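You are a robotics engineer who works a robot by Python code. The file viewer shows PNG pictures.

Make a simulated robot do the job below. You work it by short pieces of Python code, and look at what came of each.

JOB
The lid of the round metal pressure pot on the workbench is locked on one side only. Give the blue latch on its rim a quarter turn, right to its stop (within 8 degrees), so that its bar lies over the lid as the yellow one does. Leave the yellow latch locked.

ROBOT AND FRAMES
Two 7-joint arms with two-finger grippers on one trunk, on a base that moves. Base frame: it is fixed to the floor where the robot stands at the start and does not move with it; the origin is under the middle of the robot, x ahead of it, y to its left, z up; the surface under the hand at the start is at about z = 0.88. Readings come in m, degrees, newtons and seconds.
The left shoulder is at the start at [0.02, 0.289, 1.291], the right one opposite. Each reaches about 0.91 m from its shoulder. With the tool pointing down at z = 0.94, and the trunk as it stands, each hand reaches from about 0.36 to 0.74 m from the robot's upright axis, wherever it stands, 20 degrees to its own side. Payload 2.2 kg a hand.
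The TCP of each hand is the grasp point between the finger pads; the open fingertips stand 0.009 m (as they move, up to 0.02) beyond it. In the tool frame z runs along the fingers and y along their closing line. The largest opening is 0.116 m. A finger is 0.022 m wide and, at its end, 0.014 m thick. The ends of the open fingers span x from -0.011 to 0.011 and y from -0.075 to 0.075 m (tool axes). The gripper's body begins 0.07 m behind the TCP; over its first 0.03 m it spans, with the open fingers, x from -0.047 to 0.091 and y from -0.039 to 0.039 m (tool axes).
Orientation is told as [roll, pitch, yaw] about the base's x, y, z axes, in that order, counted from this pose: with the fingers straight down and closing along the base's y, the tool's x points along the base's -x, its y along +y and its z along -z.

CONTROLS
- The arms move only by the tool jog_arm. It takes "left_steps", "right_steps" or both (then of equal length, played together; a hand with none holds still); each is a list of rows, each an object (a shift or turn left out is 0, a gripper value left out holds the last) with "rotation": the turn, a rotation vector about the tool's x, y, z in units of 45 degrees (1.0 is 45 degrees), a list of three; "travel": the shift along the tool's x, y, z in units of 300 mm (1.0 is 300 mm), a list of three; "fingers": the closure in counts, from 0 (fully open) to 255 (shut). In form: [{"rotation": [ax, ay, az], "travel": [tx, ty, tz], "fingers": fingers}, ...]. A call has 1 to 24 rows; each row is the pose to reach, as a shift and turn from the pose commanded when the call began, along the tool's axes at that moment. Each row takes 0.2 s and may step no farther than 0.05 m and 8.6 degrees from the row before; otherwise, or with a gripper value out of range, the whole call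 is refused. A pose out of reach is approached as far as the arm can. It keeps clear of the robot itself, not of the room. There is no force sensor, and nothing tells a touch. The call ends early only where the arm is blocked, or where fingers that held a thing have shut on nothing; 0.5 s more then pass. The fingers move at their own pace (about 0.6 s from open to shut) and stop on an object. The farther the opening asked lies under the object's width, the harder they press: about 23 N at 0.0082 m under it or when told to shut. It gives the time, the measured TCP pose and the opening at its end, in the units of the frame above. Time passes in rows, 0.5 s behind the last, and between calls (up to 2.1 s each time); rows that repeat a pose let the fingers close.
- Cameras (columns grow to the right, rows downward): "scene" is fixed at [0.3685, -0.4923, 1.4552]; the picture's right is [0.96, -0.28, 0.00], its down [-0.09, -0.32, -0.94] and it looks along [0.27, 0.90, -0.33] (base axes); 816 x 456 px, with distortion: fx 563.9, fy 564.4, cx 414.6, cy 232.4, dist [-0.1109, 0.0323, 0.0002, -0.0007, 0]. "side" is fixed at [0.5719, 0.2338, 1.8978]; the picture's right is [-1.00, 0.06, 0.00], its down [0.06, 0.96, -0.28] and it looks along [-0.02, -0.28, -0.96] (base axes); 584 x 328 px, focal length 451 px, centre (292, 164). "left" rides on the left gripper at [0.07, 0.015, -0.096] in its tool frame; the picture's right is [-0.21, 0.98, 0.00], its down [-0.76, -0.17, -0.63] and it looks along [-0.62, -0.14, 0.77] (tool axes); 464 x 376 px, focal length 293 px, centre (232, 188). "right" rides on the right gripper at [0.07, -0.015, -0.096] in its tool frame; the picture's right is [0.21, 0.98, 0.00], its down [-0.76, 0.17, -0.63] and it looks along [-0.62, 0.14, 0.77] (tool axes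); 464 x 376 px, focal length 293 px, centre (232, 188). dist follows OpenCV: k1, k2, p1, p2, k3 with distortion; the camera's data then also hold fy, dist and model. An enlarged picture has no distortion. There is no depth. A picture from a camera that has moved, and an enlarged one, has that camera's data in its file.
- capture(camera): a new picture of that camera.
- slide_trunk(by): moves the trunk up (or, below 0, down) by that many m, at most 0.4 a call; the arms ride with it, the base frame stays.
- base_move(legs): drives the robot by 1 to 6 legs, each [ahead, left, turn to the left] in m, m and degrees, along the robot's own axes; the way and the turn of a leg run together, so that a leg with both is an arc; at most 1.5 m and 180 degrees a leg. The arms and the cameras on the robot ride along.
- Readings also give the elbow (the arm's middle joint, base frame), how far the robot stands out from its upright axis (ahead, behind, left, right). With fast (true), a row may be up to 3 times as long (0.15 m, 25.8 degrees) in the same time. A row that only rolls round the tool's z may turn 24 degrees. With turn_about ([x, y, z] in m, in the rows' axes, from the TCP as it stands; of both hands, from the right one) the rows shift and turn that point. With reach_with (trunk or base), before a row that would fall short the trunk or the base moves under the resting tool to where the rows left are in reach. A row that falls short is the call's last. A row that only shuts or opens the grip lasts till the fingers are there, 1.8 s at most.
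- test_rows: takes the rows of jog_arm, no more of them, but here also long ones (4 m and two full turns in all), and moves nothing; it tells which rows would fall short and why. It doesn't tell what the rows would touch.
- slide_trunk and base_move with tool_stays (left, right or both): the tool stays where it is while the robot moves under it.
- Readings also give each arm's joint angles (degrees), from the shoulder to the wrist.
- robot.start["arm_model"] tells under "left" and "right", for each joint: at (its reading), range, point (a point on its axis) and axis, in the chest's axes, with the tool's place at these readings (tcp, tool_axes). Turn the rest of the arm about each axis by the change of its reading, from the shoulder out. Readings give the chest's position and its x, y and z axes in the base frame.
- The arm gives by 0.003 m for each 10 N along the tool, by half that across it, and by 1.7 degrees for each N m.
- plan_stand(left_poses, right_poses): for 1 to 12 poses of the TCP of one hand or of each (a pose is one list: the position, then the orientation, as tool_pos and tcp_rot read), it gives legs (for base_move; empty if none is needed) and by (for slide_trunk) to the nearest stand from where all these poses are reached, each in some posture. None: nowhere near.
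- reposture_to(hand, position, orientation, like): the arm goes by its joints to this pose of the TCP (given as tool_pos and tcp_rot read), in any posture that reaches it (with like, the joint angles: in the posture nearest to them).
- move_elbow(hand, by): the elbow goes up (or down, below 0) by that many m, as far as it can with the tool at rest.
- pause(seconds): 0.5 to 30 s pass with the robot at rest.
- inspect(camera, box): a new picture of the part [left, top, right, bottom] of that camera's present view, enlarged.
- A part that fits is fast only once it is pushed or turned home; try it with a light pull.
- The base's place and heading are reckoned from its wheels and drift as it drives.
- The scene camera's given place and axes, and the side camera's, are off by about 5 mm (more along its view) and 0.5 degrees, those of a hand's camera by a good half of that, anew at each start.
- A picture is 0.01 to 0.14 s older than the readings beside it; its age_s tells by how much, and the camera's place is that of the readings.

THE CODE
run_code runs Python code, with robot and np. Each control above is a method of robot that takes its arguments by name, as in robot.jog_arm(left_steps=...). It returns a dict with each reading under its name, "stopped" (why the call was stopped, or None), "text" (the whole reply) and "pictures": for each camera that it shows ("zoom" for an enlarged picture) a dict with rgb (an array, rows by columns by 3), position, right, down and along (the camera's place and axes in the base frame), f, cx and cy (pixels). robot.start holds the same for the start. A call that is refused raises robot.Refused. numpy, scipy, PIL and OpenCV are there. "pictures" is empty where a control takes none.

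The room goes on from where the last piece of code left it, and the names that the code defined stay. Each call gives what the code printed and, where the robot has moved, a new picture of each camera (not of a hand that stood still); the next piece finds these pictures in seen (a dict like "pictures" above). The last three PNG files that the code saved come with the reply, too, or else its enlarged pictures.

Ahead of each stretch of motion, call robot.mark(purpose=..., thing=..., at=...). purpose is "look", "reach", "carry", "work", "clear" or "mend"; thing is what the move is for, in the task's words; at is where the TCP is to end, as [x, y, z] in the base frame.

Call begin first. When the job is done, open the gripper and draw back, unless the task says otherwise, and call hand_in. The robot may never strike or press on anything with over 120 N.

Request:
begin()

```text
The code runs in /workdir/runs/start0.
time: 0.0
left_tool_pos: [0.4775, 0.3673, 1.2855]
left_tcp_rot: [-0.2, 0.2, 0.0]
left_finger_gap: 0.1145
left_joint angles: [160.4, -1.9, -13.7, 99.1, 7.2, -62.2, -15.7]
left_elbow: [0.1712, 0.2833, 1.6237]
right_tool_pos: [0.466, -0.0839, 1.2547]
right_tcp_rot: [-0.1, 0.0, -0.1]
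right_finger_gap: 0.1145
right_joint angles: [152.7, -0.9, 32.3, 95.9, -15.6, -60.9, 37.3]
right_elbow: [0.2114, -0.2653, 1.5997]
trunk travel left (down, up): [-0.434, 0.056]
robot x, y, heading: [-0.0003, -0.0006, -0.1]
stands out: [0.528, 0.274, 0.441, 0.354]
chest position: [0.0053, 0.0011, 1.2897]
chest axes: [[1.0, 0.0, -0.0037], [0.0, 1.0, -0.0011], [0.0037, 0.0011, 1.0]]
at 0 s; pictures: scene, right, left, side
```

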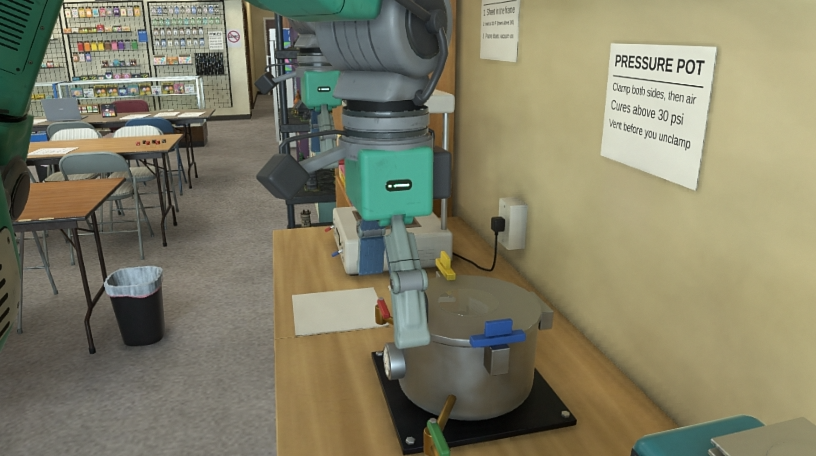

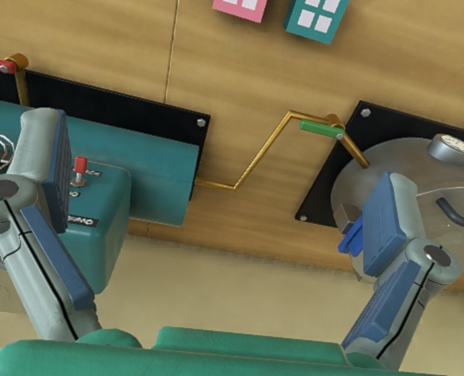

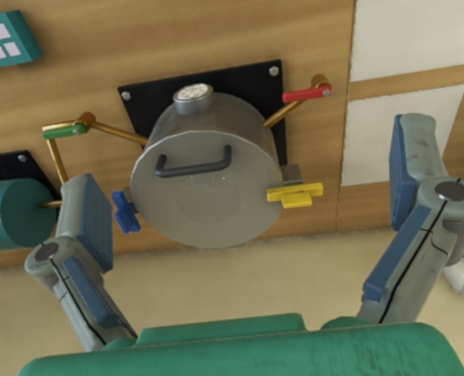

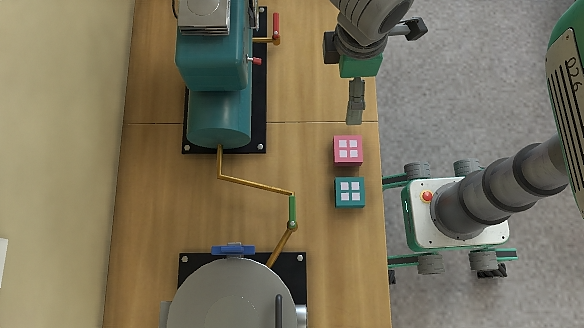

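```python
from PIL import Image
import json
s=robot.start
print(s.keys())
for k,v in s['pictures'].items():
    print(k,{a:(b if a!='rgb' else b.shape) for a,b in v.items()})
print(s['arm_model'])
z1=robot.inspect(camera='scene',box=[420,230,580,390])
z2=robot.inspect(camera='side',box=[180,220,290,290])
z3=robot.inspect(camera='left',box=[90,120,340,270])
for z in (z1,z2,z3):
    print(z['text'])
    print({a:(b if a!='rgb' else b.shape) for a,b in z['pictures']['zoom'].items()})
```

```text
dict_keys(['stopped', 'text', 'time', 'left_tool_pos', 'left_tcp_rot', 'left_finger_gap', 'left_joint angles', 'left_elbow', 'right_tool_pos', 'right_tcp_rot', 'right_finger_gap', 'right_joint angles', 'right_elbow', 'trunk travel left (down, up)', 'robot x, y, heading', 'stands out', 'chest position', 'chest axes', 'pictures', 'arm_model'])
scene {'position': array([ 0.3685, -0.4923,  1.4552]), 'right': array([ 0.959 , -0.2835,  0.    ]), 'down': array([-0.0939, -0.3176, -0.9436]), 'along': array([ 0.2675,  0.9049, -0.3312]), 'f': 563.9, 'cx': 414.6, 'cy': 232.4, 'fy': 564.4, 'dist': array([-0.1109,  0.0323,  0.0002, -0.0007,  0.    ]), 'model': 'radial', 'age_s': 0.026, 'rgb': (456, 816, 3)}
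right {'position': array([ 0.3974, -0.1005,  1.3519]), 'right': array([-2.132e-01,  9.770e-01,  5.000e-04]), 'down': array([0.7567, 0.1649, 0.6326]), 'along': array([ 0.6179,  0.1353, -0.7745]), 'f': 293.1, 'cx': 232.0, 'cy': 188.0, 'age_s': 0.037, 'rgb': (376, 464, 3)}
left {'position': array([0.4073, 0.3817, 1.3796]), 'right': array([ 0.2141,  0.9768, -0.001 ]), 'down': array([ 0.7573, -0.1652,  0.6318]), 'along': array([ 0.617 , -0.136 , -0.7751]), 'f': 293.1, 'cx': 232.0, 'cy': 188.0, 'age_s': 0.029, 'rgb': (376, 464, 3)}
side {'position': array([0.5719, 0.2338, 1.8978]), 'right': array([-0.9982,  0.0602,  0.    ]), 'down': array([ 0.0579,  0.9593, -0.2763]), 'along': array([-0.0166, -0.2758, -0.9611]), 'f': 450.6, 'cx': 292.0, 'cy': 164.0, 'age_s': 0.053, 'rgb': (328, 584, 3)}
{'left': {'at': [160.37, -1.88, -13.73, 99.11, 7.16, -62.19, -15.69], 'range': [[-66.0, 170.0], [-23.0, 147.0], [-147.0, 147.0], [2.0, 144.0], [-164.0, 164.0], [-115.0, 115.0], [-172.0, 172.0]], 'point': [[0.0152, 0.2142, 0.0013], [0.0152, 0.2872, 0.0014], [0.0515, 0.2835, 0.1043], [0.1649, 0.2823, 0.3346], [0.2716, 0.3082, 0.3127], [0.4669, 0.363, 0.2074], [0.4672, 0.3631, 0.1524]], 'axis': [[0.0, -1.0, -0.0011], [-0.9431, -0.0004, 0.3325], [-0.3323, 0.0338, -0.9426], [-0.2132, 0.9708, 0.11], [-0.8545, -0.2399, 0.4607], [0.2706, -0.9627, 0.0007], [-0.0065, -0.0011, 1.0]], 'slides': [False, False, False, False, False, False, False], 'tcp': [0.4682, 0.3632, -0.0002], 'tool_axes': [[-1.0, -0.0001, -0.0065], [-0.0001, 1.0, 0.0011], [0.0065, 0.0011, -1.0]]}, 'right': {'at': [152.68, -0.9, 32.28, 95.9, -15.59, -60.85, 37.32], 'range': [[-66.0, 170.0], [-23.0, 147.0], [-147.0, 147.0], [2.0, 144.0], [-164.0, 164.0], [-115.0, 115.0], [-172.0, 172.0]], 'point': [[0.0153, -0.2171, 0.0009], [0.0153, -0.29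, 0.0008], [0.065, -0.2884, 0.098], [0.2045, -0.2679, 0.3125], [0.2962, -0.2088, 0.2871], [0.4556, -0.0876, 0.1771], [0.456, -0.0876, 0.1221]], 'axis': [[0.0, -1.0, -0.0011], [0.8901, 0.0005, -0.4558], [0.4557, 0.0147, 0.89], [-0.4814, 0.8451, 0.2325], [0.6979, 0.5301, -0.4816], [0.6062, -0.7953, 0.0032], [0.0069, 0.0012, -1.0]], 'slides': [False, False, False, False, False, False, False], 'tcp': [0.457, -0.0874, -0.0305], 'tool_axes': [[-1.0, 0.0001, -0.0069], [0.0, 1.0, 0.0012], [0.0069, 0.0012, -1.0]]}}
2.78 times; it has an f, cx and cy of its own
{'position': array([ 0.3685, -0.4923,  1.4552]), 'right': array([ 0.959 , -0.2835,  0.    ]), 'down': array([-0.0939, -0.3176, -0.9436]), 'along': array([ 0.2675,  0.9049, -0.3312]), 'f': 1567.4, 'cx': 166.1, 'cy': 6.8, 'age_s': 0.026, 'rgb': (453, 816, 3)}
4.69 times; it has an f, cx and cy of its own
{'position': array([0.5719, 0.2338, 1.8978]), 'right': array([-0.9982,  0.0602,  0.    ]), 'down': array([ 0.0579,  0.9593, -0.2763]), 'along': array([-0.0166, -0.2758, -0.9611]), 'f': 2111.3, 'cx': 559.1, 'cy': -262.4, 'age_s': 0.053, 'rgb': (328, 584, 3)}
1.86 times; it has an f, cx and cy of its own
{'position': array([0.4073, 0.3817, 1.3796]), 'right': array([ 0.2141,  0.9768, -0.001 ]), 'down': array([ 0.7573, -0.1652,  0.6318]), 'along': array([ 0.617 , -0.136 , -0.7751]), 'f': 544.1, 'cx': 263.6, 'cy': 175.0, 'age_s': 0.029, 'rgb': (376, 464, 3)}
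at 0 s; pictures: 002_zoom.png, 003_zoom.png, 004_zoom.png
```

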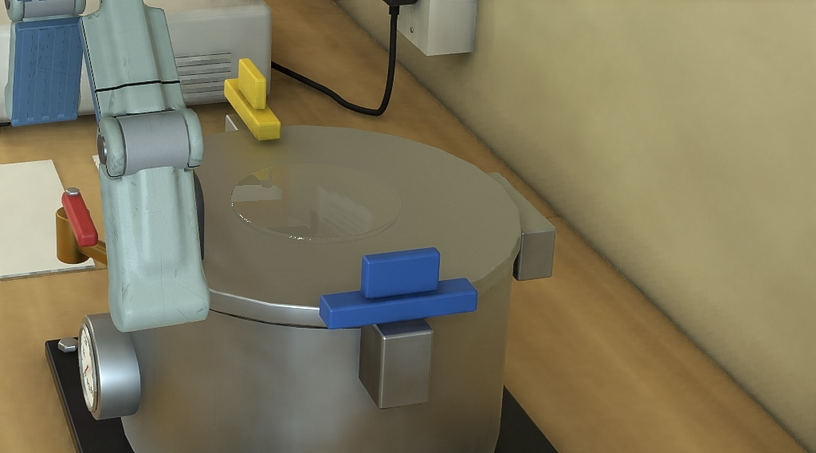

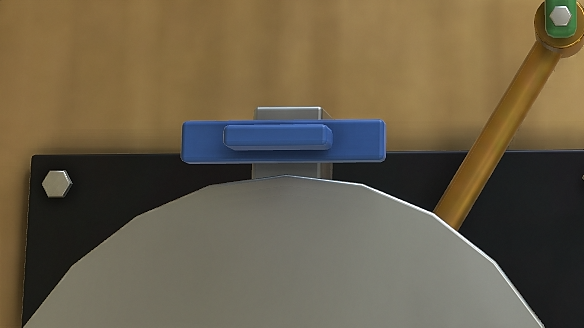

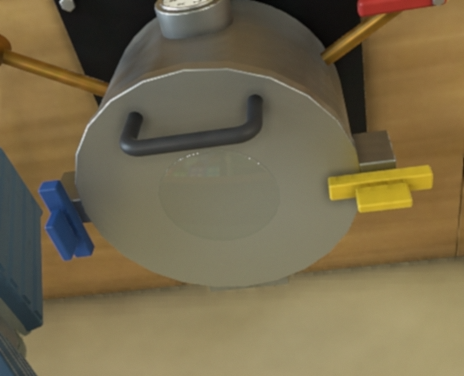

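```python
Z={}
def zoom(name,cam,box,scale=1):
    z=robot.inspect(camera=cam,box=box)
    p=z['pictures']['zoom']; Z[name]=p
    im=Image.fromarray(p['rgb'])
    if scale!=1: im=im.resize((im.width*scale,im.height*scale),Image.BICUBIC)
    im.save(name+'.png')
    print(name,z['text'],p['f'],p['cx'],p['cy'])
zoom('sb','scene',[455,312,545,382])
zoom('db','side',[200,234,270,268],2)
zoom('lb','left',[95,180,165,240],2)
```

```text
sb 6.31 times; it has an f, cx and cy of its own 3556.4 -137.0 -503.3
db 8.34 times; it has an f, cx and cy of its own 3759.2 767.5 -561.8
lb 6.27 times; it has an f, cx and cy of its own 1837.0 871.2 50.1
at 0 s; pictures: sb.png, db.png, lb.png
```

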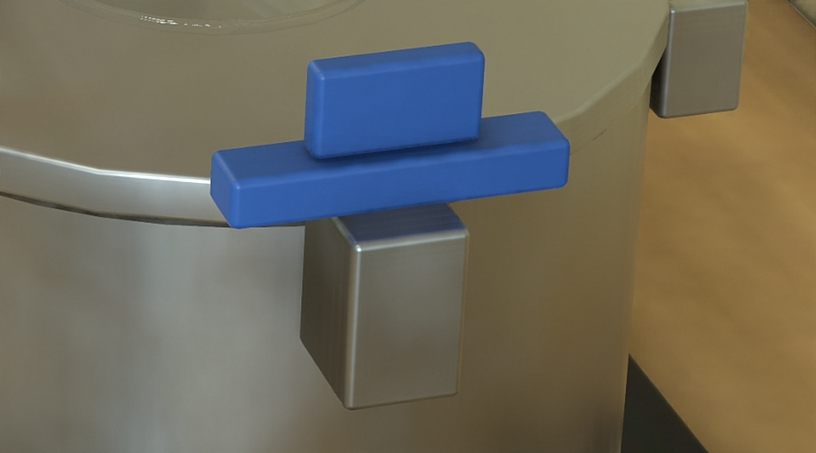

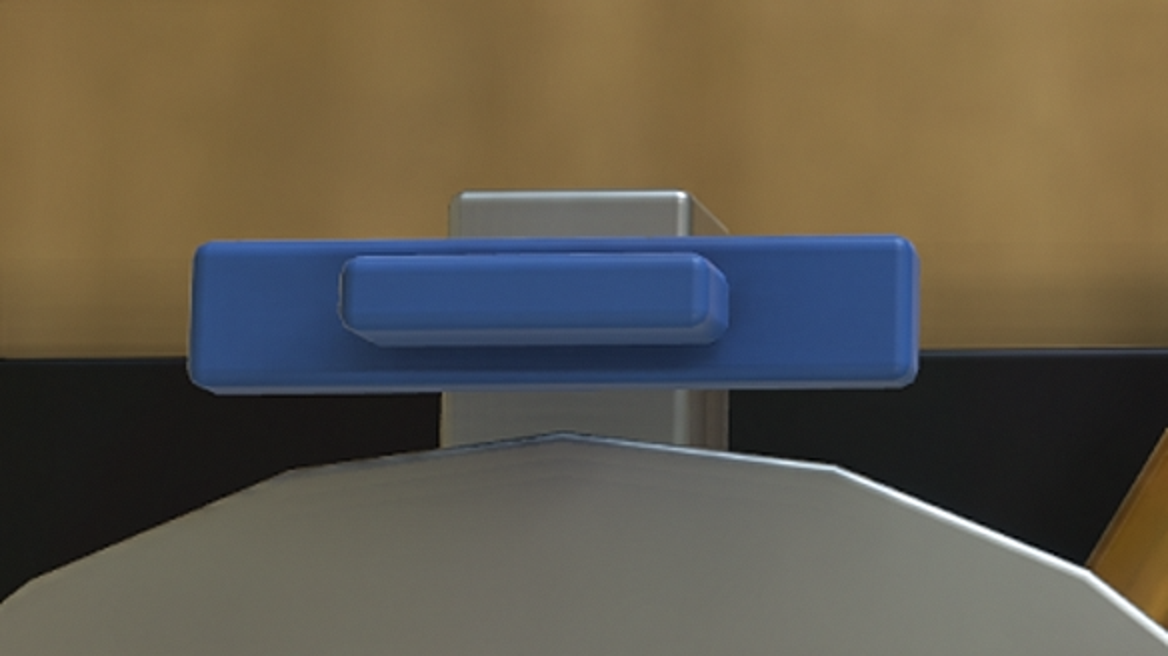

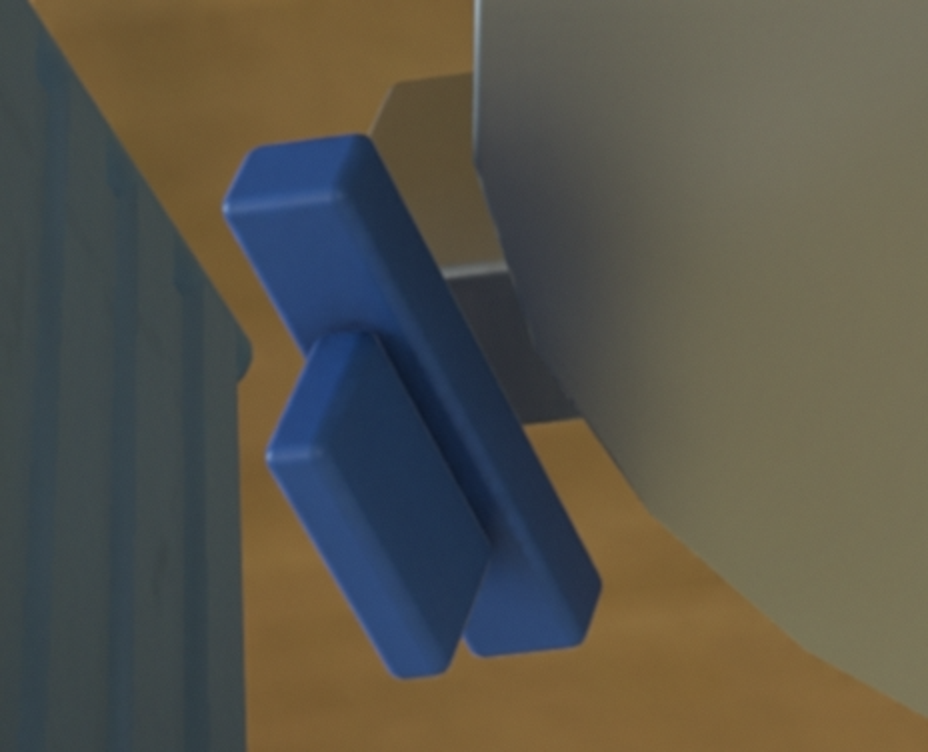

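```python
zoom('sy','scene',[415,240,480,290])
zoom('ly','left',[260,155,330,215],2)
zoom('rb','right',[320,195,390,265],2)
```

```text
sy 9.02 times; it has an f, cx and cy of its own 5087.6 110.0 -68.5
ly 6.27 times; it has an f, cx and cy of its own 1837.0 -162.8 206.8
rb 5.37 times; it has an f, cx and cy of its own 1574.6 -428.7 -37.6
at 0 s; pictures: sy.png, ly.png, rb.png
```

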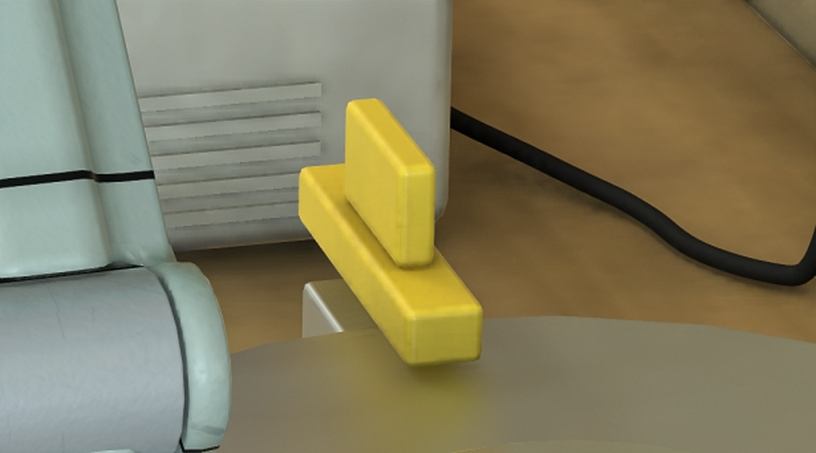

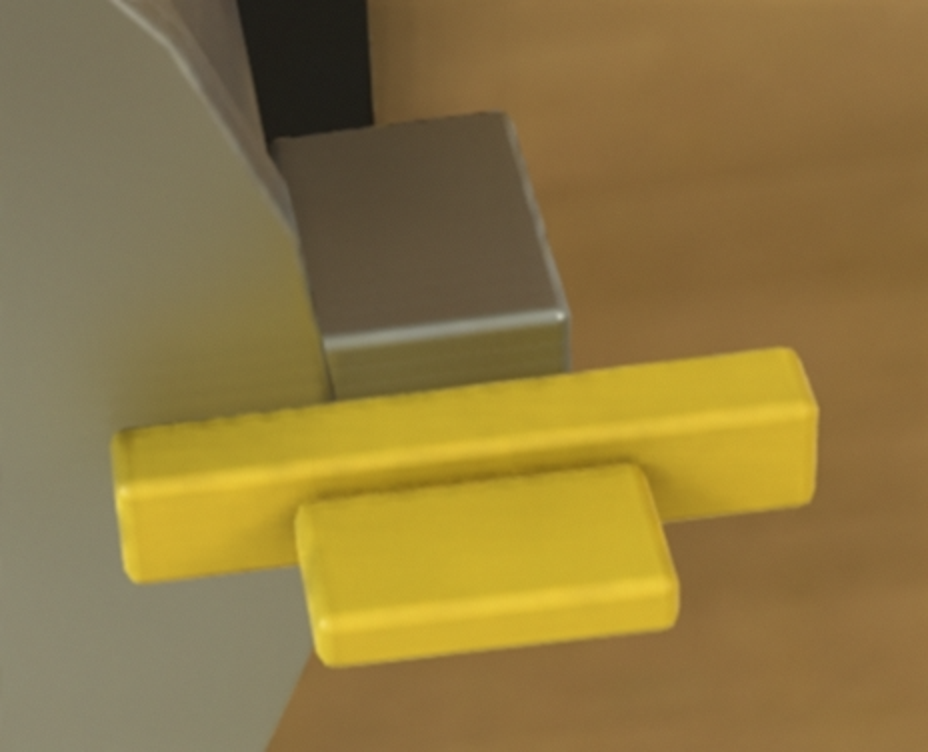

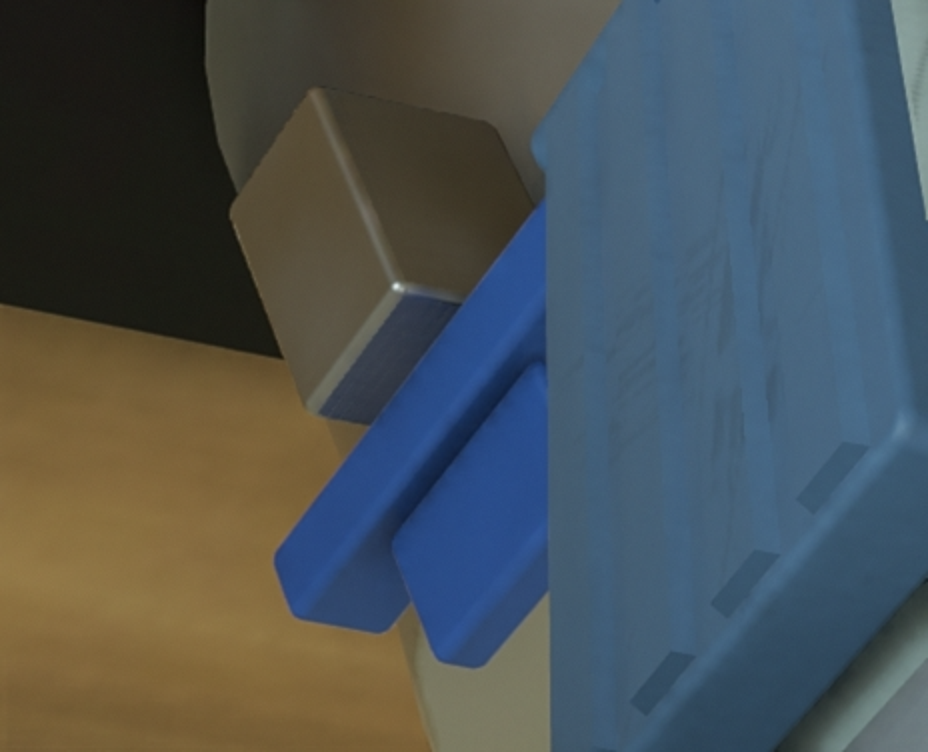

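```python
def ray(p,uv,sc=1):
    u,v=np.array(uv,float)/sc
    d=p['along']+p['right']*(u-p['cx'])/p['f']+p['down']*(v-p['cy'])/p['f']
    return np.array(p['position']),d/np.linalg.norm(d)
def tri(rays):
    A=np.zeros((3,3));b=np.zeros(3)
    for o,d in rays:
        M=np.eye(3)-np.outer(d,d);A+=M;b+=M@o
    x=np.linalg.solve(A,b)
    return x,[np.linalg.norm(np.cross(x-o,d)) for o,d in rays]
def onz(r,z):
    o,d=r; return o+d*(z-o[2])/d[2]
def proj(p,x):
    d=np.array(x)-p['position'];z=d@p['along']
    return np.array([p['cx']+p['f']*(d@p['right'])/z,p['cy']+p['f']*(d@p['down'])/z])
np.set_printoptions(precision=4,suppress=True)
tab=dict(mm=[(322,77),(706,253),(266,455)],pm=[(485,55),(343,257),(393,681)],pp=[(472,40),(340,330),(447,675)],mp=[(307,62),(706,326),(323,451)])
bar=dict(mm=[(233,183),(908,234),(222,207)],pm=[(571,140),(196,241),(473,659)],pp=[(544,110),(189,385),(583,647)],mp=[(211,152),(908,378),(340,196)])
for nm,S in (('tab',tab),('bar',bar)):
    P=[]
    for k,v in S.items():
        rs=[ray(Z['sb'],v[0]),ray(Z['db'],v[1],2),ray(Z['lb'],v[2],2)]
        x,e=tri(rs);P.append(x)
        print(nm,k,x,np.array(e),tri(rs[:2])[0],tri(rs[1:])[0],tri([rs[0],rs[2]])[0])
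    P=np.array(P);c=P.mean(0);print(c)
    for i,(n,sc) in enumerate((('sb',1),('db',2),('lb',2))):
        Q=np.array([onz(ray(Z[n],v[i],sc),c[2]) for v in S.values()])
        d=(Q[1]+Q[2]-Q[0]-Q[3])/2; w=(Q[2]+Q[3]-Q[0]-Q[1])/2
        print(n,Q.mean(0),np.linalg.norm(d),np.linalg.norm(w),np.degrees(np.arctan2(d[1],d[0])))
# yellow
yb=dict(mm=[(410,314),(116,492)],pm=[(483,309),(130,585)],mp=[(300,170),(817,405)])
for k,v in yb.items():
    print(k,tri([ray(Z['sy'],v[0]),ray(Z['ly'],v[1],2)]))
```

```text
tab mm [0.6611 0.1481 1.0756] [0.0021 0.0048 0.0037] [0.6592 0.146  1.0761] [0.6585 0.1503 1.08  ] [0.6645 0.1493 1.0745]
tab pm [0.6997 0.1461 1.0762] [0.0019 0.0043 0.0034] [0.6979 0.1442 1.0765] [0.697  0.1482 1.0803] [0.7029 0.1472 1.0752]
tab pp [0.7    0.1535 1.0763] [0.002  0.0041 0.0032] [0.6985 0.1519 1.0763] [0.6971 0.1557 1.0809] [0.7032 0.1542 1.0754]
tab mp [0.6612 0.1557 1.0759] [0.0019 0.0045 0.0038] [0.6593 0.1538 1.0758] [0.6584 0.158  1.0812] [0.6644 0.1565 1.0748]
[0.6805 0.1509 1.076 ]
sb [0.6817 0.149  1.076 ] 0.0391940690732851 0.0072530000863303785 -1.4278186910588941
db [0.6762 0.15   1.076 ] 0.039312031293188145 0.007775010501959073 -2.830394363721134
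lb [0.6841 0.1522 1.076 ] 0.038952728607402565 0.006864837428780311 -3.848173918379494
bar mm [0.6405 0.1454 1.0541] [0.0015 0.0045 0.0039] [0.6385 0.1432 1.0547] [0.6386 0.1473 1.0583] [0.6435 0.1468 1.053 ]
bar pm [0.7195 0.1411 1.0543] [0.0021 0.0045 0.0035] [0.7177 0.139  1.0548] [0.7165 0.1432 1.0586] [0.723  0.1421 1.0531]
bar pp [0.7205 0.1563 1.0539] [0.0022 0.0044 0.0033] [0.7188 0.1546 1.0539] [0.7171 0.1586 1.0592] [0.724  0.157  1.0528]
bar mp [0.6413 0.1604 1.0541] [0.0018 0.0045 0.004 ] [0.6393 0.1588 1.0538] [0.6387 0.1629 1.0603] [0.6444 0.1612 1.0529]
[0.6805 0.1508 1.0541]
sb [0.6815 0.1489 1.0541] 0.08006344535629098 0.01403687457680156 -2.808402943573428
db [0.6761 0.1499 1.0541] 0.07917829720347748 0.01572468785091218 -2.8981273826296094
lb [0.6842 0.1522 1.0541] 0.07868829569098632 0.01467075104982174 -3.082879352689053
mm (array([0.6868, 0.3722, 1.054 ]), [np.float64(0.0016161765785238074), np.float64(0.0016161765785236626)])
pm (array([0.7019, 0.3718, 1.0535]), [np.float64(0.0016705355235234988), np.float64(0.0016705355235234717)])
mp (array([0.6909, 0.452 , 1.0534]), [np.float64(0.0019849439556176383), np.float64(0.001984943955617478)])
at 0 s; pictures: none, as the robot has not moved
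```

```python
from scipy.spatial.transform import Rotation as Rot
R0=np.diag([-1.,1,-1])
def Rof(rpy): return Rot.from_euler('xyz',rpy,degrees=True).as_matrix()@R0
def row(p0,Rc,p,Rn,f=None):
    r={'travel':list(map(float,Rc.T@(np.array(p)-p0)/0.3)),'rotation':list(map(float,Rot.from_matrix(Rc.T@Rn).as_rotvec(degrees=True)/45))}
    if f is not None: r['fingers']=int(round(f))
    return r
p0=np.array(s['left_tool_pos']);Rc=Rof(s['left_tcp_rot'])
G=np.array([0.682,0.151,1.078])
for sg in (-1,1):
    rows=[row(p0,Rc,G+[0,0,.05],Rof([0,0,-3])),row(p0,Rc,G,Rof([0,0,-3]))]+[row(p0,Rc,G,Rof([0,0,-3+sg*a])) for a in (30,60,93)]+[row(p0,Rc,G+[0,0,.1],Rof([0,0,-3+sg*93]))]
    print(robot.test_rows(left_steps=rows)['text'])
print(robot.plan_stand(left_poses=[[*G,0,0,-3],[*G,0,0,-93],[*G,0,0,87]])['text'])
zoom('sign','scene',[570,20,750,200])
zoom('pot','scene',[360,240,600,456])
```

```text
every row is in reach
every row is in reach
legs: [[0.0, 0.0, -30.0]]
by: 0.0
sign 2.37 times; it has an f, cx and cy of its own 1334.0 -196.6 529.9
pot 2.03 times; it has an f, cx and cy of its own 1147.4 270.0 -15.6
at 0 s; pictures: scene, side, sign.png, pot.png
```

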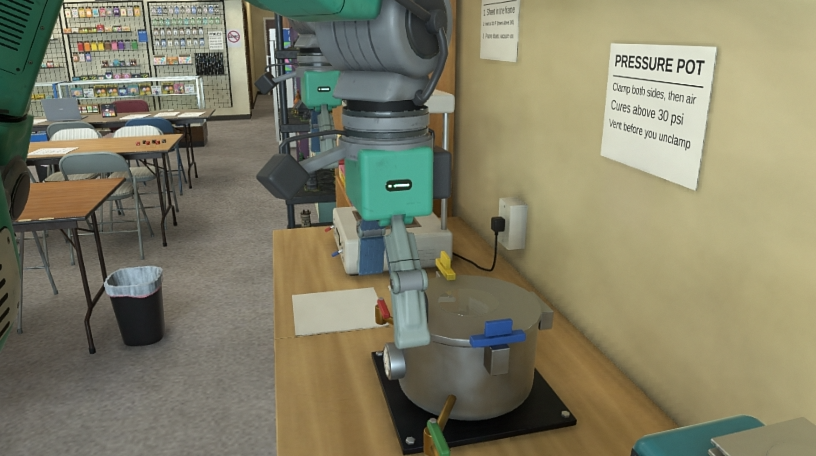

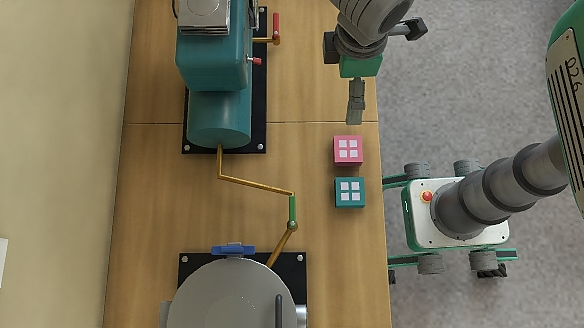

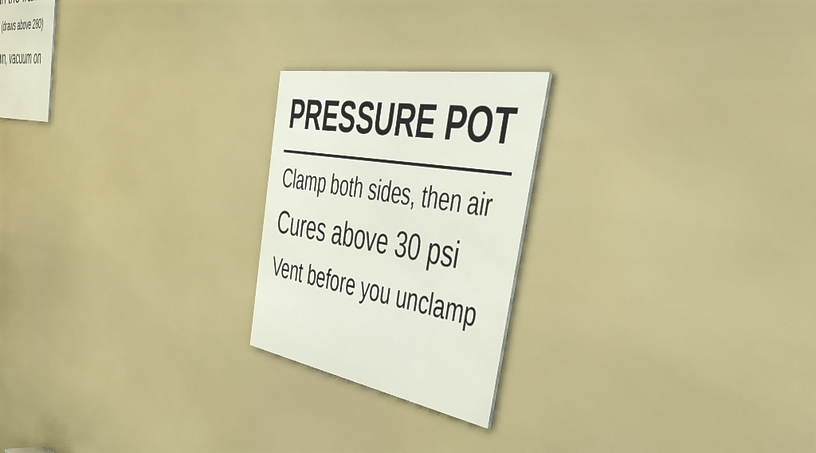

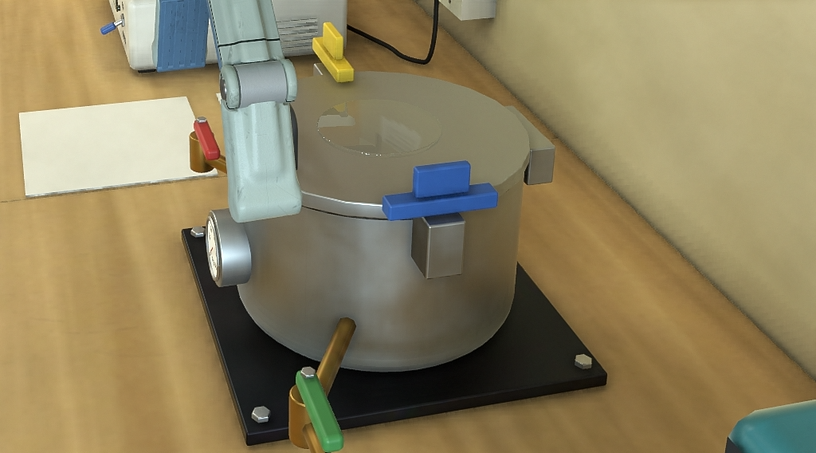

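```python
cmd={'p':np.array(s['left_tool_pos']),'R':Rof(s['left_tcp_rot'])}
def play(poses):
    rows=[row(cmd['p'],cmd['R'],p,R,f) for p,R,f in poses]
    r=robot.jog_arm(left_steps=rows)
    cmd['p']=np.array(poses[-1][0]);cmd['R']=poses[-1][1]
    print(r['stopped']);print(r['text'])
    return r
def slerp(Ra,Rb,t): return Ra@Rot.from_rotvec(Rot.from_matrix(Ra.T@Rb).as_rotvec()*t).as_matrix()
A=cmd['p'].copy();B=np.array([0.682,0.151,1.118]);C=B+[-0.015,0.015,0.11]
tt=np.linspace(0,1,200)[:,None]
curve=(1-tt)**2*A+2*tt*(1-tt)*C+tt**2*B
L=np.r_[0,np.cumsum(np.linalg.norm(np.diff(curve,axis=0),axis=1))]
N=14;poses=[]
for i in range(1,N+1):
    u=i/N;u=u*u*(3-2*u)
    p=np.array([np.interp(u*L[-1],L,curve[:,k]) for k in range(3)])
    poses.append((p,slerp(cmd['R'],Rof([0,0,-3]),u),175*min(1,i/10)))
robot.mark(purpose='reach',thing='blue latch',at=[0.682,0.151,1.078])
r=play(poses)
```

```text
None
time: 3.9
left_tool_pos: [0.6813, 0.1493, 1.119]
left_tcp_rot: [0.1, -0.2, -2.7]
left_finger_gap: 0.0343
left_joint angles: [115.8, -15.1, -5.3, 45.7, 11.9, -69.8, 4.5]
left_elbow: [0.3526, 0.1992, 1.4161]
right_tool_pos: [0.4651, -0.0864, 1.2548]
right_tcp_rot: [0.0, 0.1, -0.1]
right_finger_gap: 0.1145
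right_joint angles: [152.9, -0.9, 32.3, 96.2, -15.6, -60.8, 37.4]
right_elbow: [0.211, -0.264, 1.6046]
left joints allow a turn about the tool's z of: [190.0, -110.0]
trunk travel left (down, up): [-0.434, 0.056]
robot x, y, heading: [-0.0003, -0.0006, -0.1]
stands out: [0.728, 0.274, 0.359, 0.355]
chest position: [0.0059, 0.0008, 1.2894]
chest axes: [[1.0, 0.0, -0.0046], [0.0, 1.0, 0.0001], [0.0046, -0.0001, 1.0]]
at 4 s; pictures: scene, left, side
```

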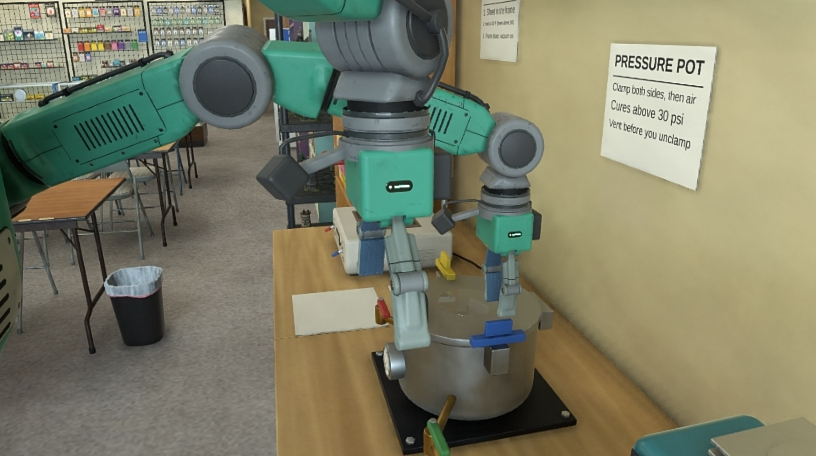

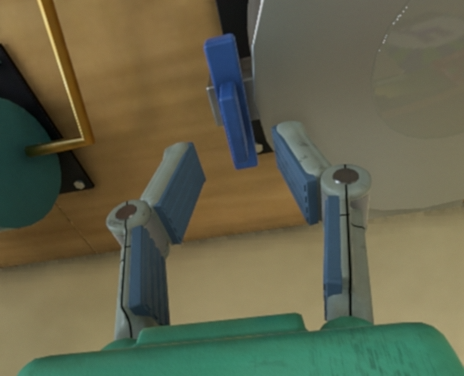

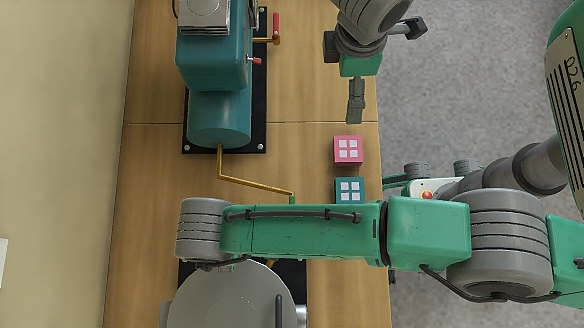

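```python
zoom('l2','left',[140,25,330,180],2)
zoom('s2','scene',[450,260,550,360],2)
zoom('r2','right',[300,200,420,320],2)
print({a:b for a,b in Z['l2'].items() if a!='rgb'})
```

```text
l2 2.43 times; it has an f, cx and cy of its own 711.1 224.7 395.4
s2 4.46 times; it has an f, cx and cy of its own 2515.1 23.1 -123.2
r2 3.13 times; it has an f, cx and cy of its own 918.5 -169.1 -37.6
{'position': array([0.6104, 0.1664, 1.214 ]), 'right': array([0.2615, 0.9652, 0.0026]), 'down': array([ 0.7461, -0.2039,  0.6338]), 'along': array([ 0.6123, -0.1638, -0.7735]), 'f': 711.1, 'cx': 224.7, 'cy': 395.4, 'age_s': 0.05}
at 4 s; pictures: l2.png, s2.png, r2.png
```

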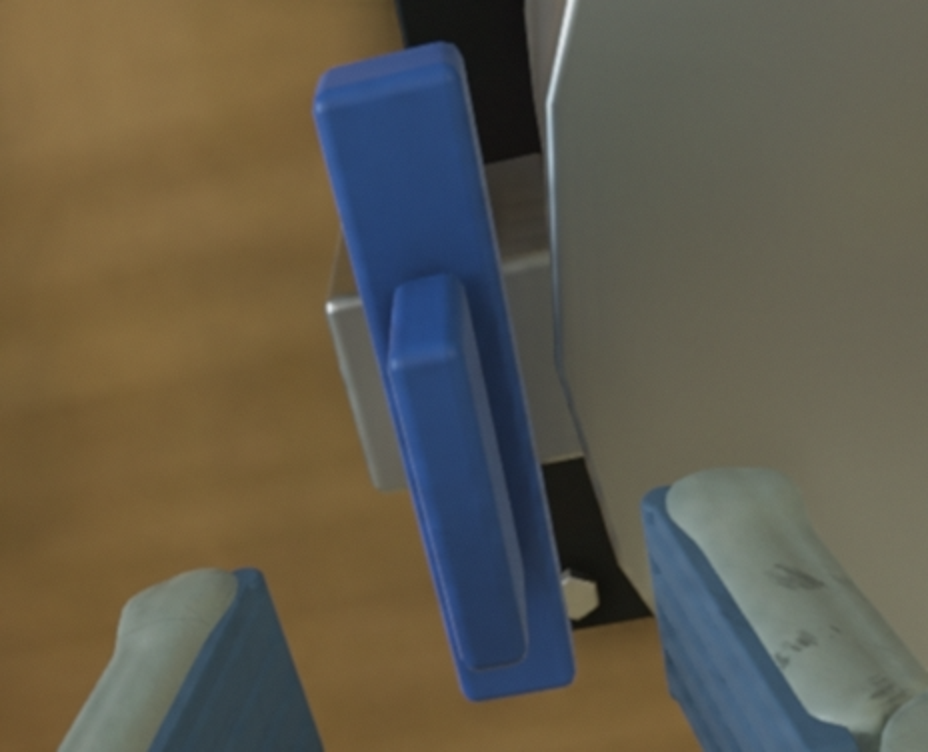

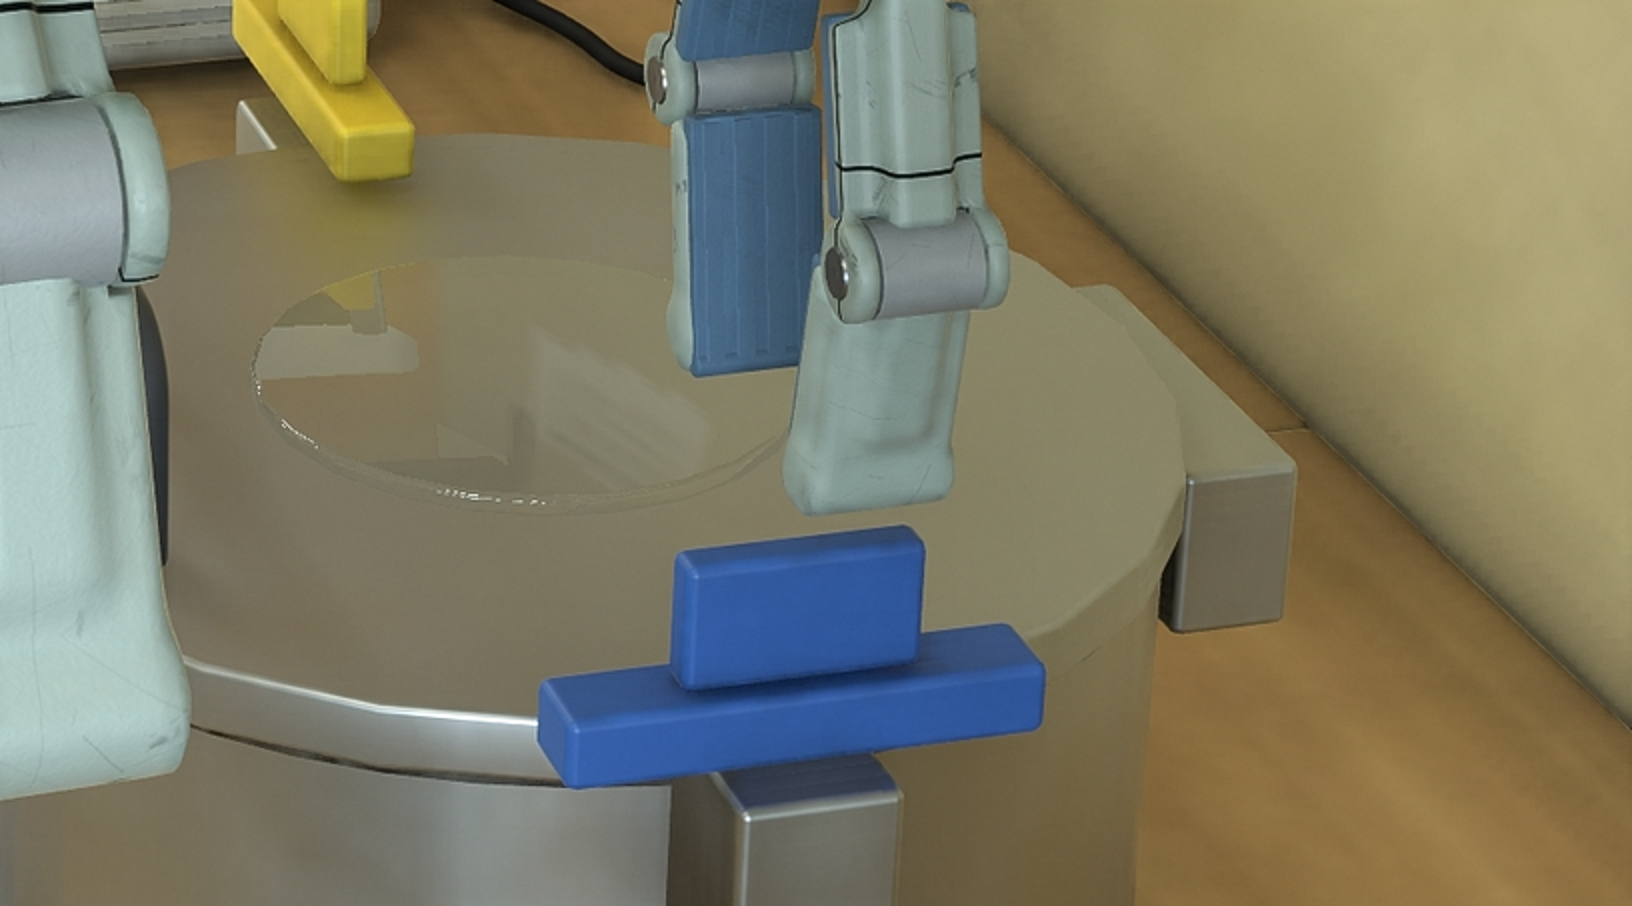

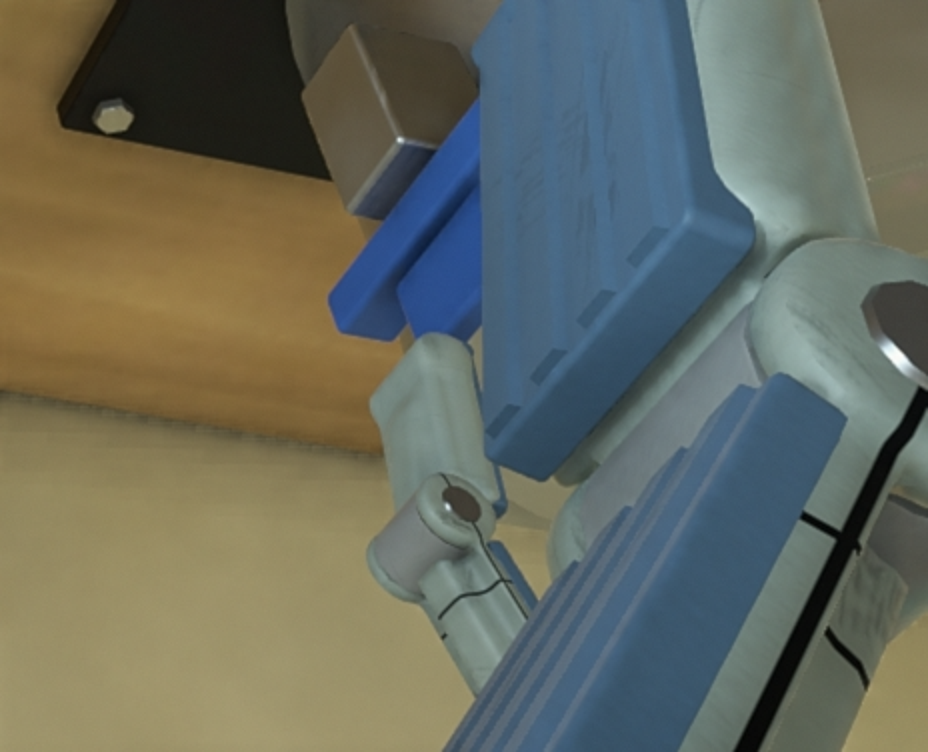

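```python
tab2=dict(mm=(386,362),pm=(469,671),pp=(527,657),mp=(462,353))
bar2=dict(mm=(313,105),pm=(467,703),pp=(577,683),mp=(463,74))
for nm,S,S2 in (('tab',tab,tab2),('bar',bar,bar2)):
    for lab,(n,i,sc) in dict(scene=('sb',0,1),left0=('lb',2,2)).items():
        T=[tri([ray(Z[n],S[k][i],sc),ray(Z['l2'],S2[k],2)]) for k in S]
        print(nm,lab,np.mean([t[0] for t in T],0),np.mean([t[1] for t in T]))
    for z in ((1.074,1.076,1.078) if nm=='tab' else (1.052,1.054,1.056)):
        Q=np.array([onz(ray(Z['l2'],v,2),z) for v in S2.values()])
        d=(Q[1]+Q[2]-Q[0]-Q[3])/2; w=(Q[2]+Q[3]-Q[0]-Q[1])/2
        print(z,Q.mean(0),np.linalg.norm(d),np.linalg.norm(w),np.degrees(np.arctan2(d[1],d[0])))
pt=np.array(r['left_tool_pos']);Rt=Rof(r['left_tcp_rot'])
x,e=tri([ray(Z['s2'],(694,377),2),ray(Z['l2'],(642,495),2)]);print(x,e,Rt.T@(x-pt))
for zt in (0.014,0.017,0.02):
    print(zt,[Rt.T@(onz(ray(Z['l2'],uv,2),pt[2]-zt)-pt) for uv in ((260,569),(642,495))])
```

```text
tab scene [0.6824 0.1488 1.0764] 0.0008831522249302766
tab left0 [0.6872 0.1484 1.0714] 0.0010632208836099564
1.074 [0.6847 0.1483 1.074 ] 0.03853675236016601 0.007439075657858892 -2.6528492316505754
1.076 [0.6837 0.1485 1.076 ] 0.03798622732644935 0.007332803148460886 -2.652849231650579
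1.078 [0.6826 0.1488 1.078 ] 0.037435702292732694 0.007226530639062921 -2.6528492316505408
bar scene [0.6826 0.1491 1.0542] 0.0010156565265362484
bar left0 [0.6869 0.1488 1.0498] 0.001004564776940245
1.052 [0.6847 0.1486 1.052 ] 0.0792408245916924 0.015844373426949634 -3.090566500547513
1.054 [0.6838 0.1488 1.054 ] 0.07826254280660988 0.015648763878468787 -3.0905665005475247
1.056 [0.6829 0.149  1.056 ] 0.07728426102152723 0.015453154329987938 -3.0905665005475202
[0.6717 0.1678 1.0989] [np.float64(0.0012183996067218067), np.float64(0.0012183996067218052)] [0.0105 0.0179 0.0201]
0.014 [array([ 0.0126, -0.0161,  0.0139]), array([0.0125, 0.0176, 0.014 ])]
0.017 [array([ 0.011 , -0.0169,  0.0169]), array([0.0109, 0.0177, 0.017 ])]
0.02 [array([ 0.0094, -0.0177,  0.0199]), array([0.0092, 0.0178, 0.02  ])]
at 4 s; pictures: none, as the robot has not moved
```

```python
T=np.array([0.6835,0.1487,1.0765])
A=cmd['p'].copy();B=A+(T-pt);Rg=Rof([0,0,-3.2])
poses=[(A+(B-A)*u,slerp(cmd['R'],Rg,u),175) for u in (0.2,0.55,0.85,1.0)]+[(B,Rg,175),(B,Rg,255)]
robot.mark(purpose='reach',thing='blue latch',at=list(map(float,T)))
r=play(poses)
zoom('l3','left',[140,70,340,260],2)
zoom('s3','scene',[450,280,550,380],2)
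```

```text
None
time: 5.8
left_tool_pos: [0.6834, 0.1483, 1.0754]
left_tcp_rot: [0.2, 0.1, -3.1]
left_finger_gap: 0.0149
left_joint angles: [111.1, -15.1, -5.6, 43.9, 11.3, -67.1, 4.6]
left_elbow: [0.3604, 0.1943, 1.3883]
right_tool_pos: [0.4654, -0.0859, 1.2547]
right_tcp_rot: [-0.1, 0.1, -0.1]
right_finger_gap: 0.1145
right_joint angles: [152.9, -0.9, 32.3, 96.2, -15.6, -60.8, 37.4]
right_elbow: [0.211, -0.264, 1.6046]
left joints allow a turn about the tool's z of: [190.0, -130.0]
trunk travel left (down, up): [-0.434, 0.056]
robot x, y, heading: [-0.0003, -0.0006, -0.1]
stands out: [0.732, 0.274, 0.359, 0.355]
chest position: [0.0062, 0.0012, 1.2894]
chest axes: [[1.0, 0.0001, -0.0049], [-0.0001, 1.0, -0.0003], [0.0049, 0.0003, 1.0]]
l3 1.98 times; it has an f, cx and cy of its own 580.1 216.2 233.5
s3 4.44 times; it has an f, cx and cy of its own 2504.3 24.2 -211.5
at 6 s; pictures: scene, left, side, l3.png, s3.png
```

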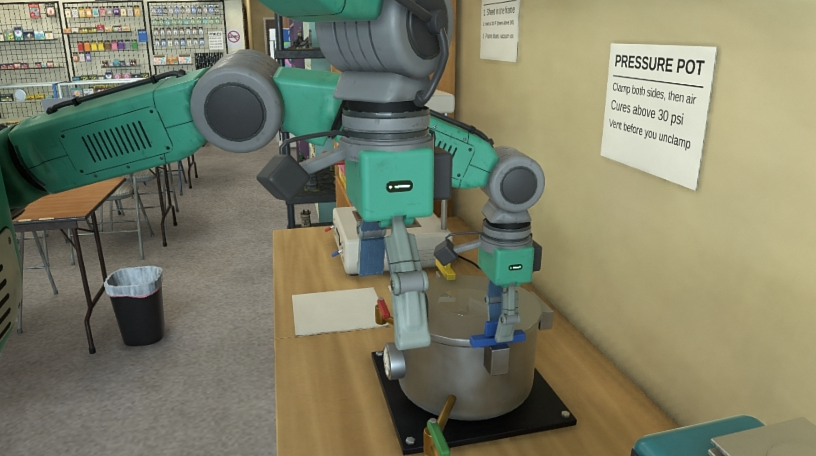

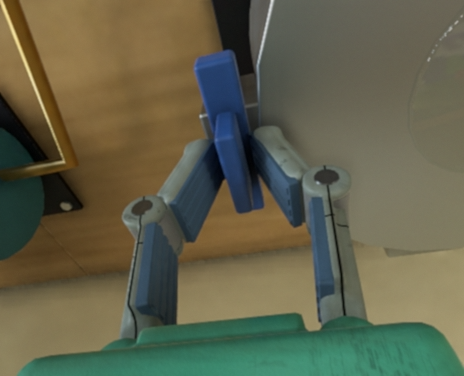

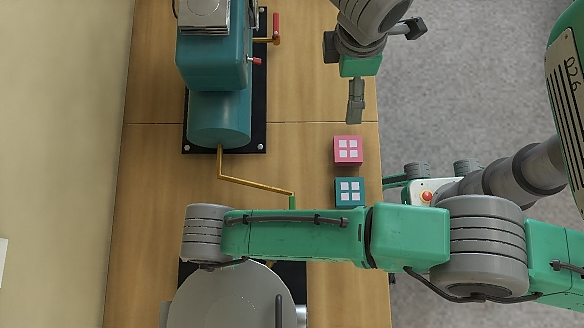

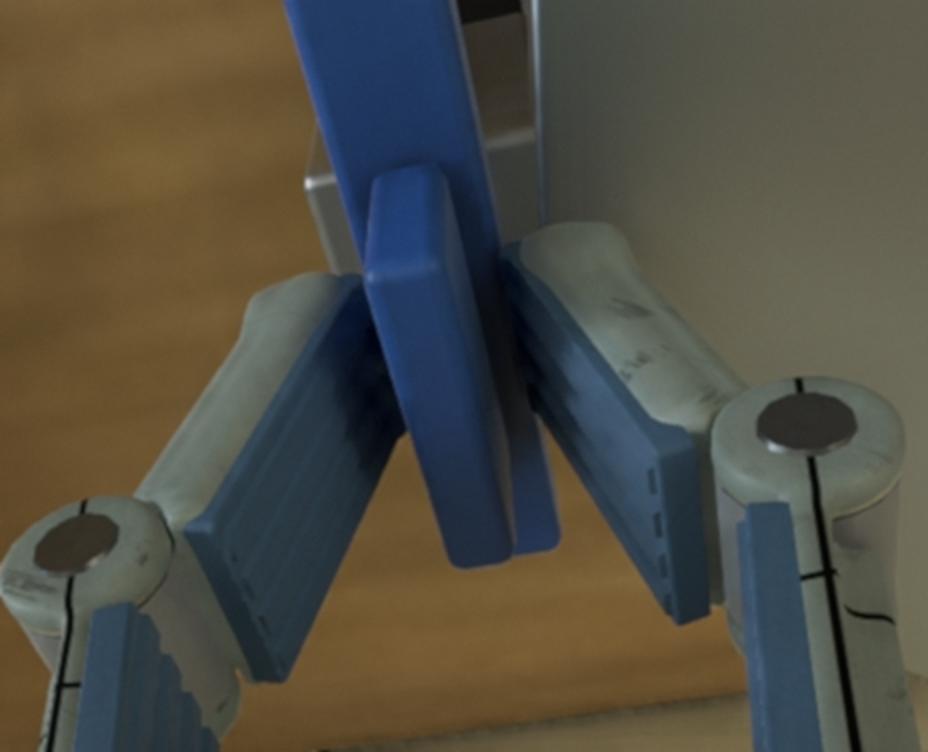

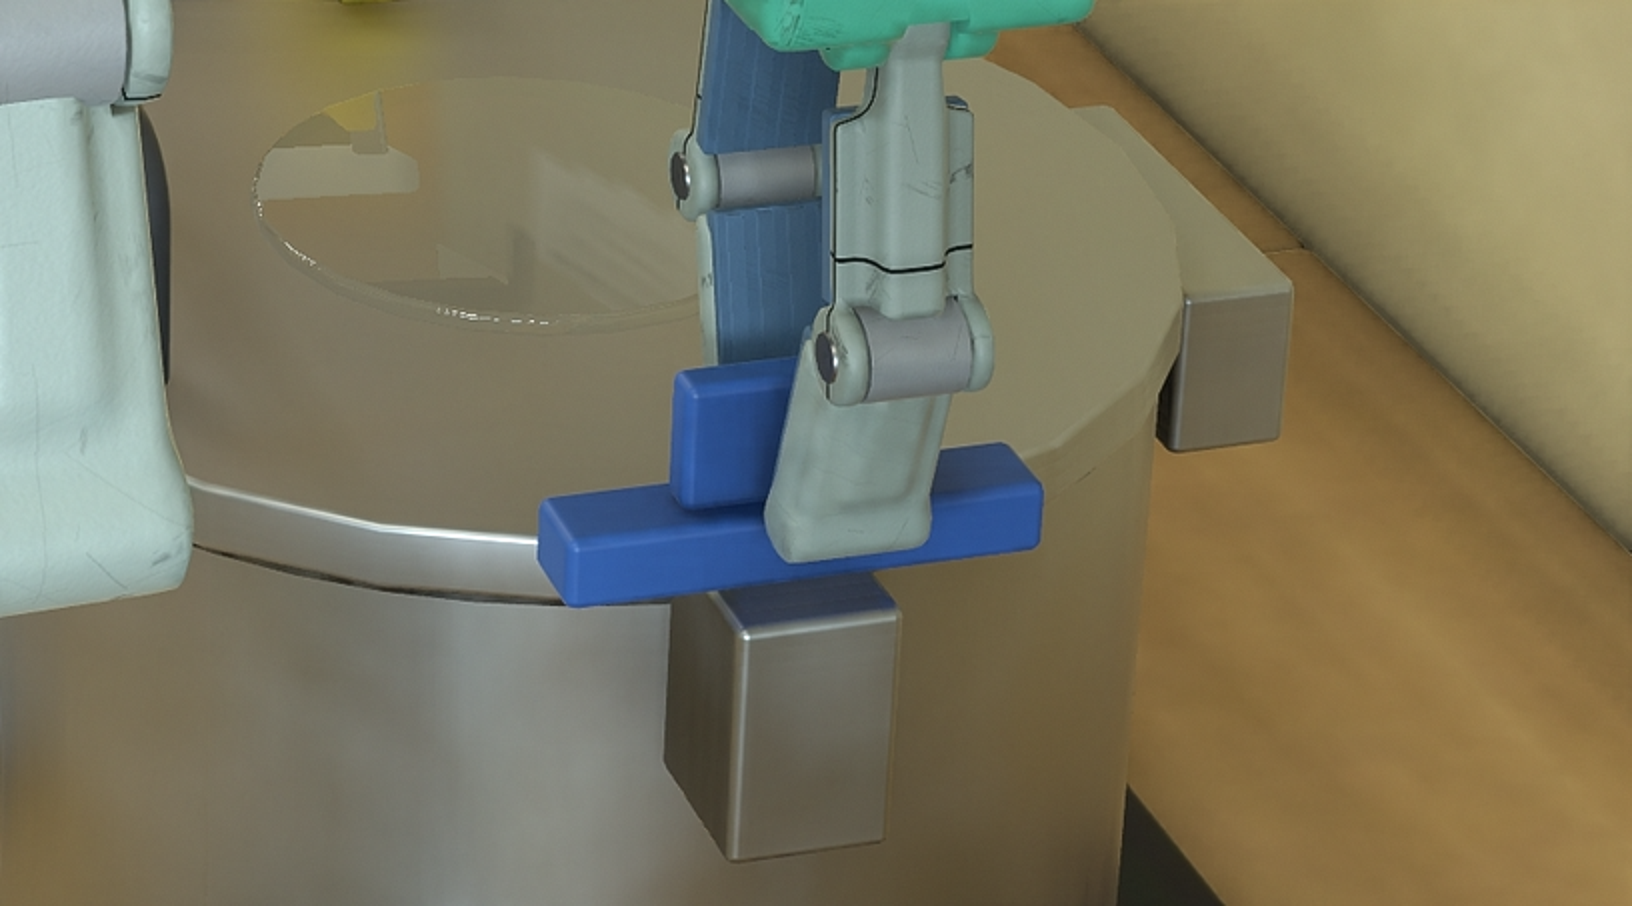

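```python
pt=np.array(r['left_tool_pos']);Rt=Rof(r['left_tcp_rot'])
tab3=dict(mm=(364,277),pm=(450,570),pp=(508,560),mp=(445,265))
for lab,f in dict(scene=lambda k:ray(Z['sb'],tab[k][0]),l2=lambda k:ray(Z['l2'],tab2[k],2)).items():
    Tq=[tri([f(k),ray(Z['l3'],tab3[k],2)]) for k in tab3]
    print(lab,np.mean([t[0] for t in Tq],0),np.mean([t[1] for t in Tq]))
for z in (1.074,1.076,1.078,1.080):
    Q=np.array([onz(ray(Z['l3'],v,2),z) for v in tab3.values()])
    d=(Q[1]+Q[2]-Q[0]-Q[3])/2
    print(z,Q.mean(0),np.linalg.norm(d),np.degrees(np.arctan2(d[1],d[0])))
for zt in (0.017,0.02,0.022):
    print(zt,[Rt.T@(onz(ray(Z['l3'],uv,2),pt[2]-zt)-pt) for uv in ((362,274),(500,248))])
zoom('l3b','left',[180,105,290,195],2)
zoom('l3c','left',[140,40,330,220],2)
zoom('r3','right',[320,195,390,265],2)
```

```text
scene [0.6833 0.1499 1.0762] 0.0013918926944828855
l2 [0.6811 0.1499 1.0811] 0.0007620529350678199
1.074 [0.6868 0.1493 1.074 ] 0.03957285620649412 -3.7269151092313657
1.076 [0.6853 0.1497 1.076 ] 0.038761105309950694 -3.7269151092313697
1.078 [0.6838 0.1501 1.078 ] 0.037949354413407105 -3.7269151092314323
1.08 [0.6823 0.1504 1.08  ] 0.037137603516863675 -3.7269151092314172
0.017 [array([ 0.0086, -0.0056,  0.017 ]), array([0.0084, 0.0099, 0.017 ])]
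0.02 [array([ 0.0069, -0.0062,  0.02  ]), array([0.0068, 0.0097, 0.02  ])]
0.022 [array([ 0.0059, -0.0066,  0.022 ]), array([0.0057, 0.0096, 0.022 ])]
l3b 4.18 times; it has an f, cx and cy of its own 1224.7 219.5 346.8
l3c 2.09 times; it has an f, cx and cy of its own 612.3 225.7 309.2
r3 5.37 times; it has an f, cx and cy of its own 1574.6 -428.7 -37.6
at 6 s; pictures: l3b.png, l3c.png, r3.png
```

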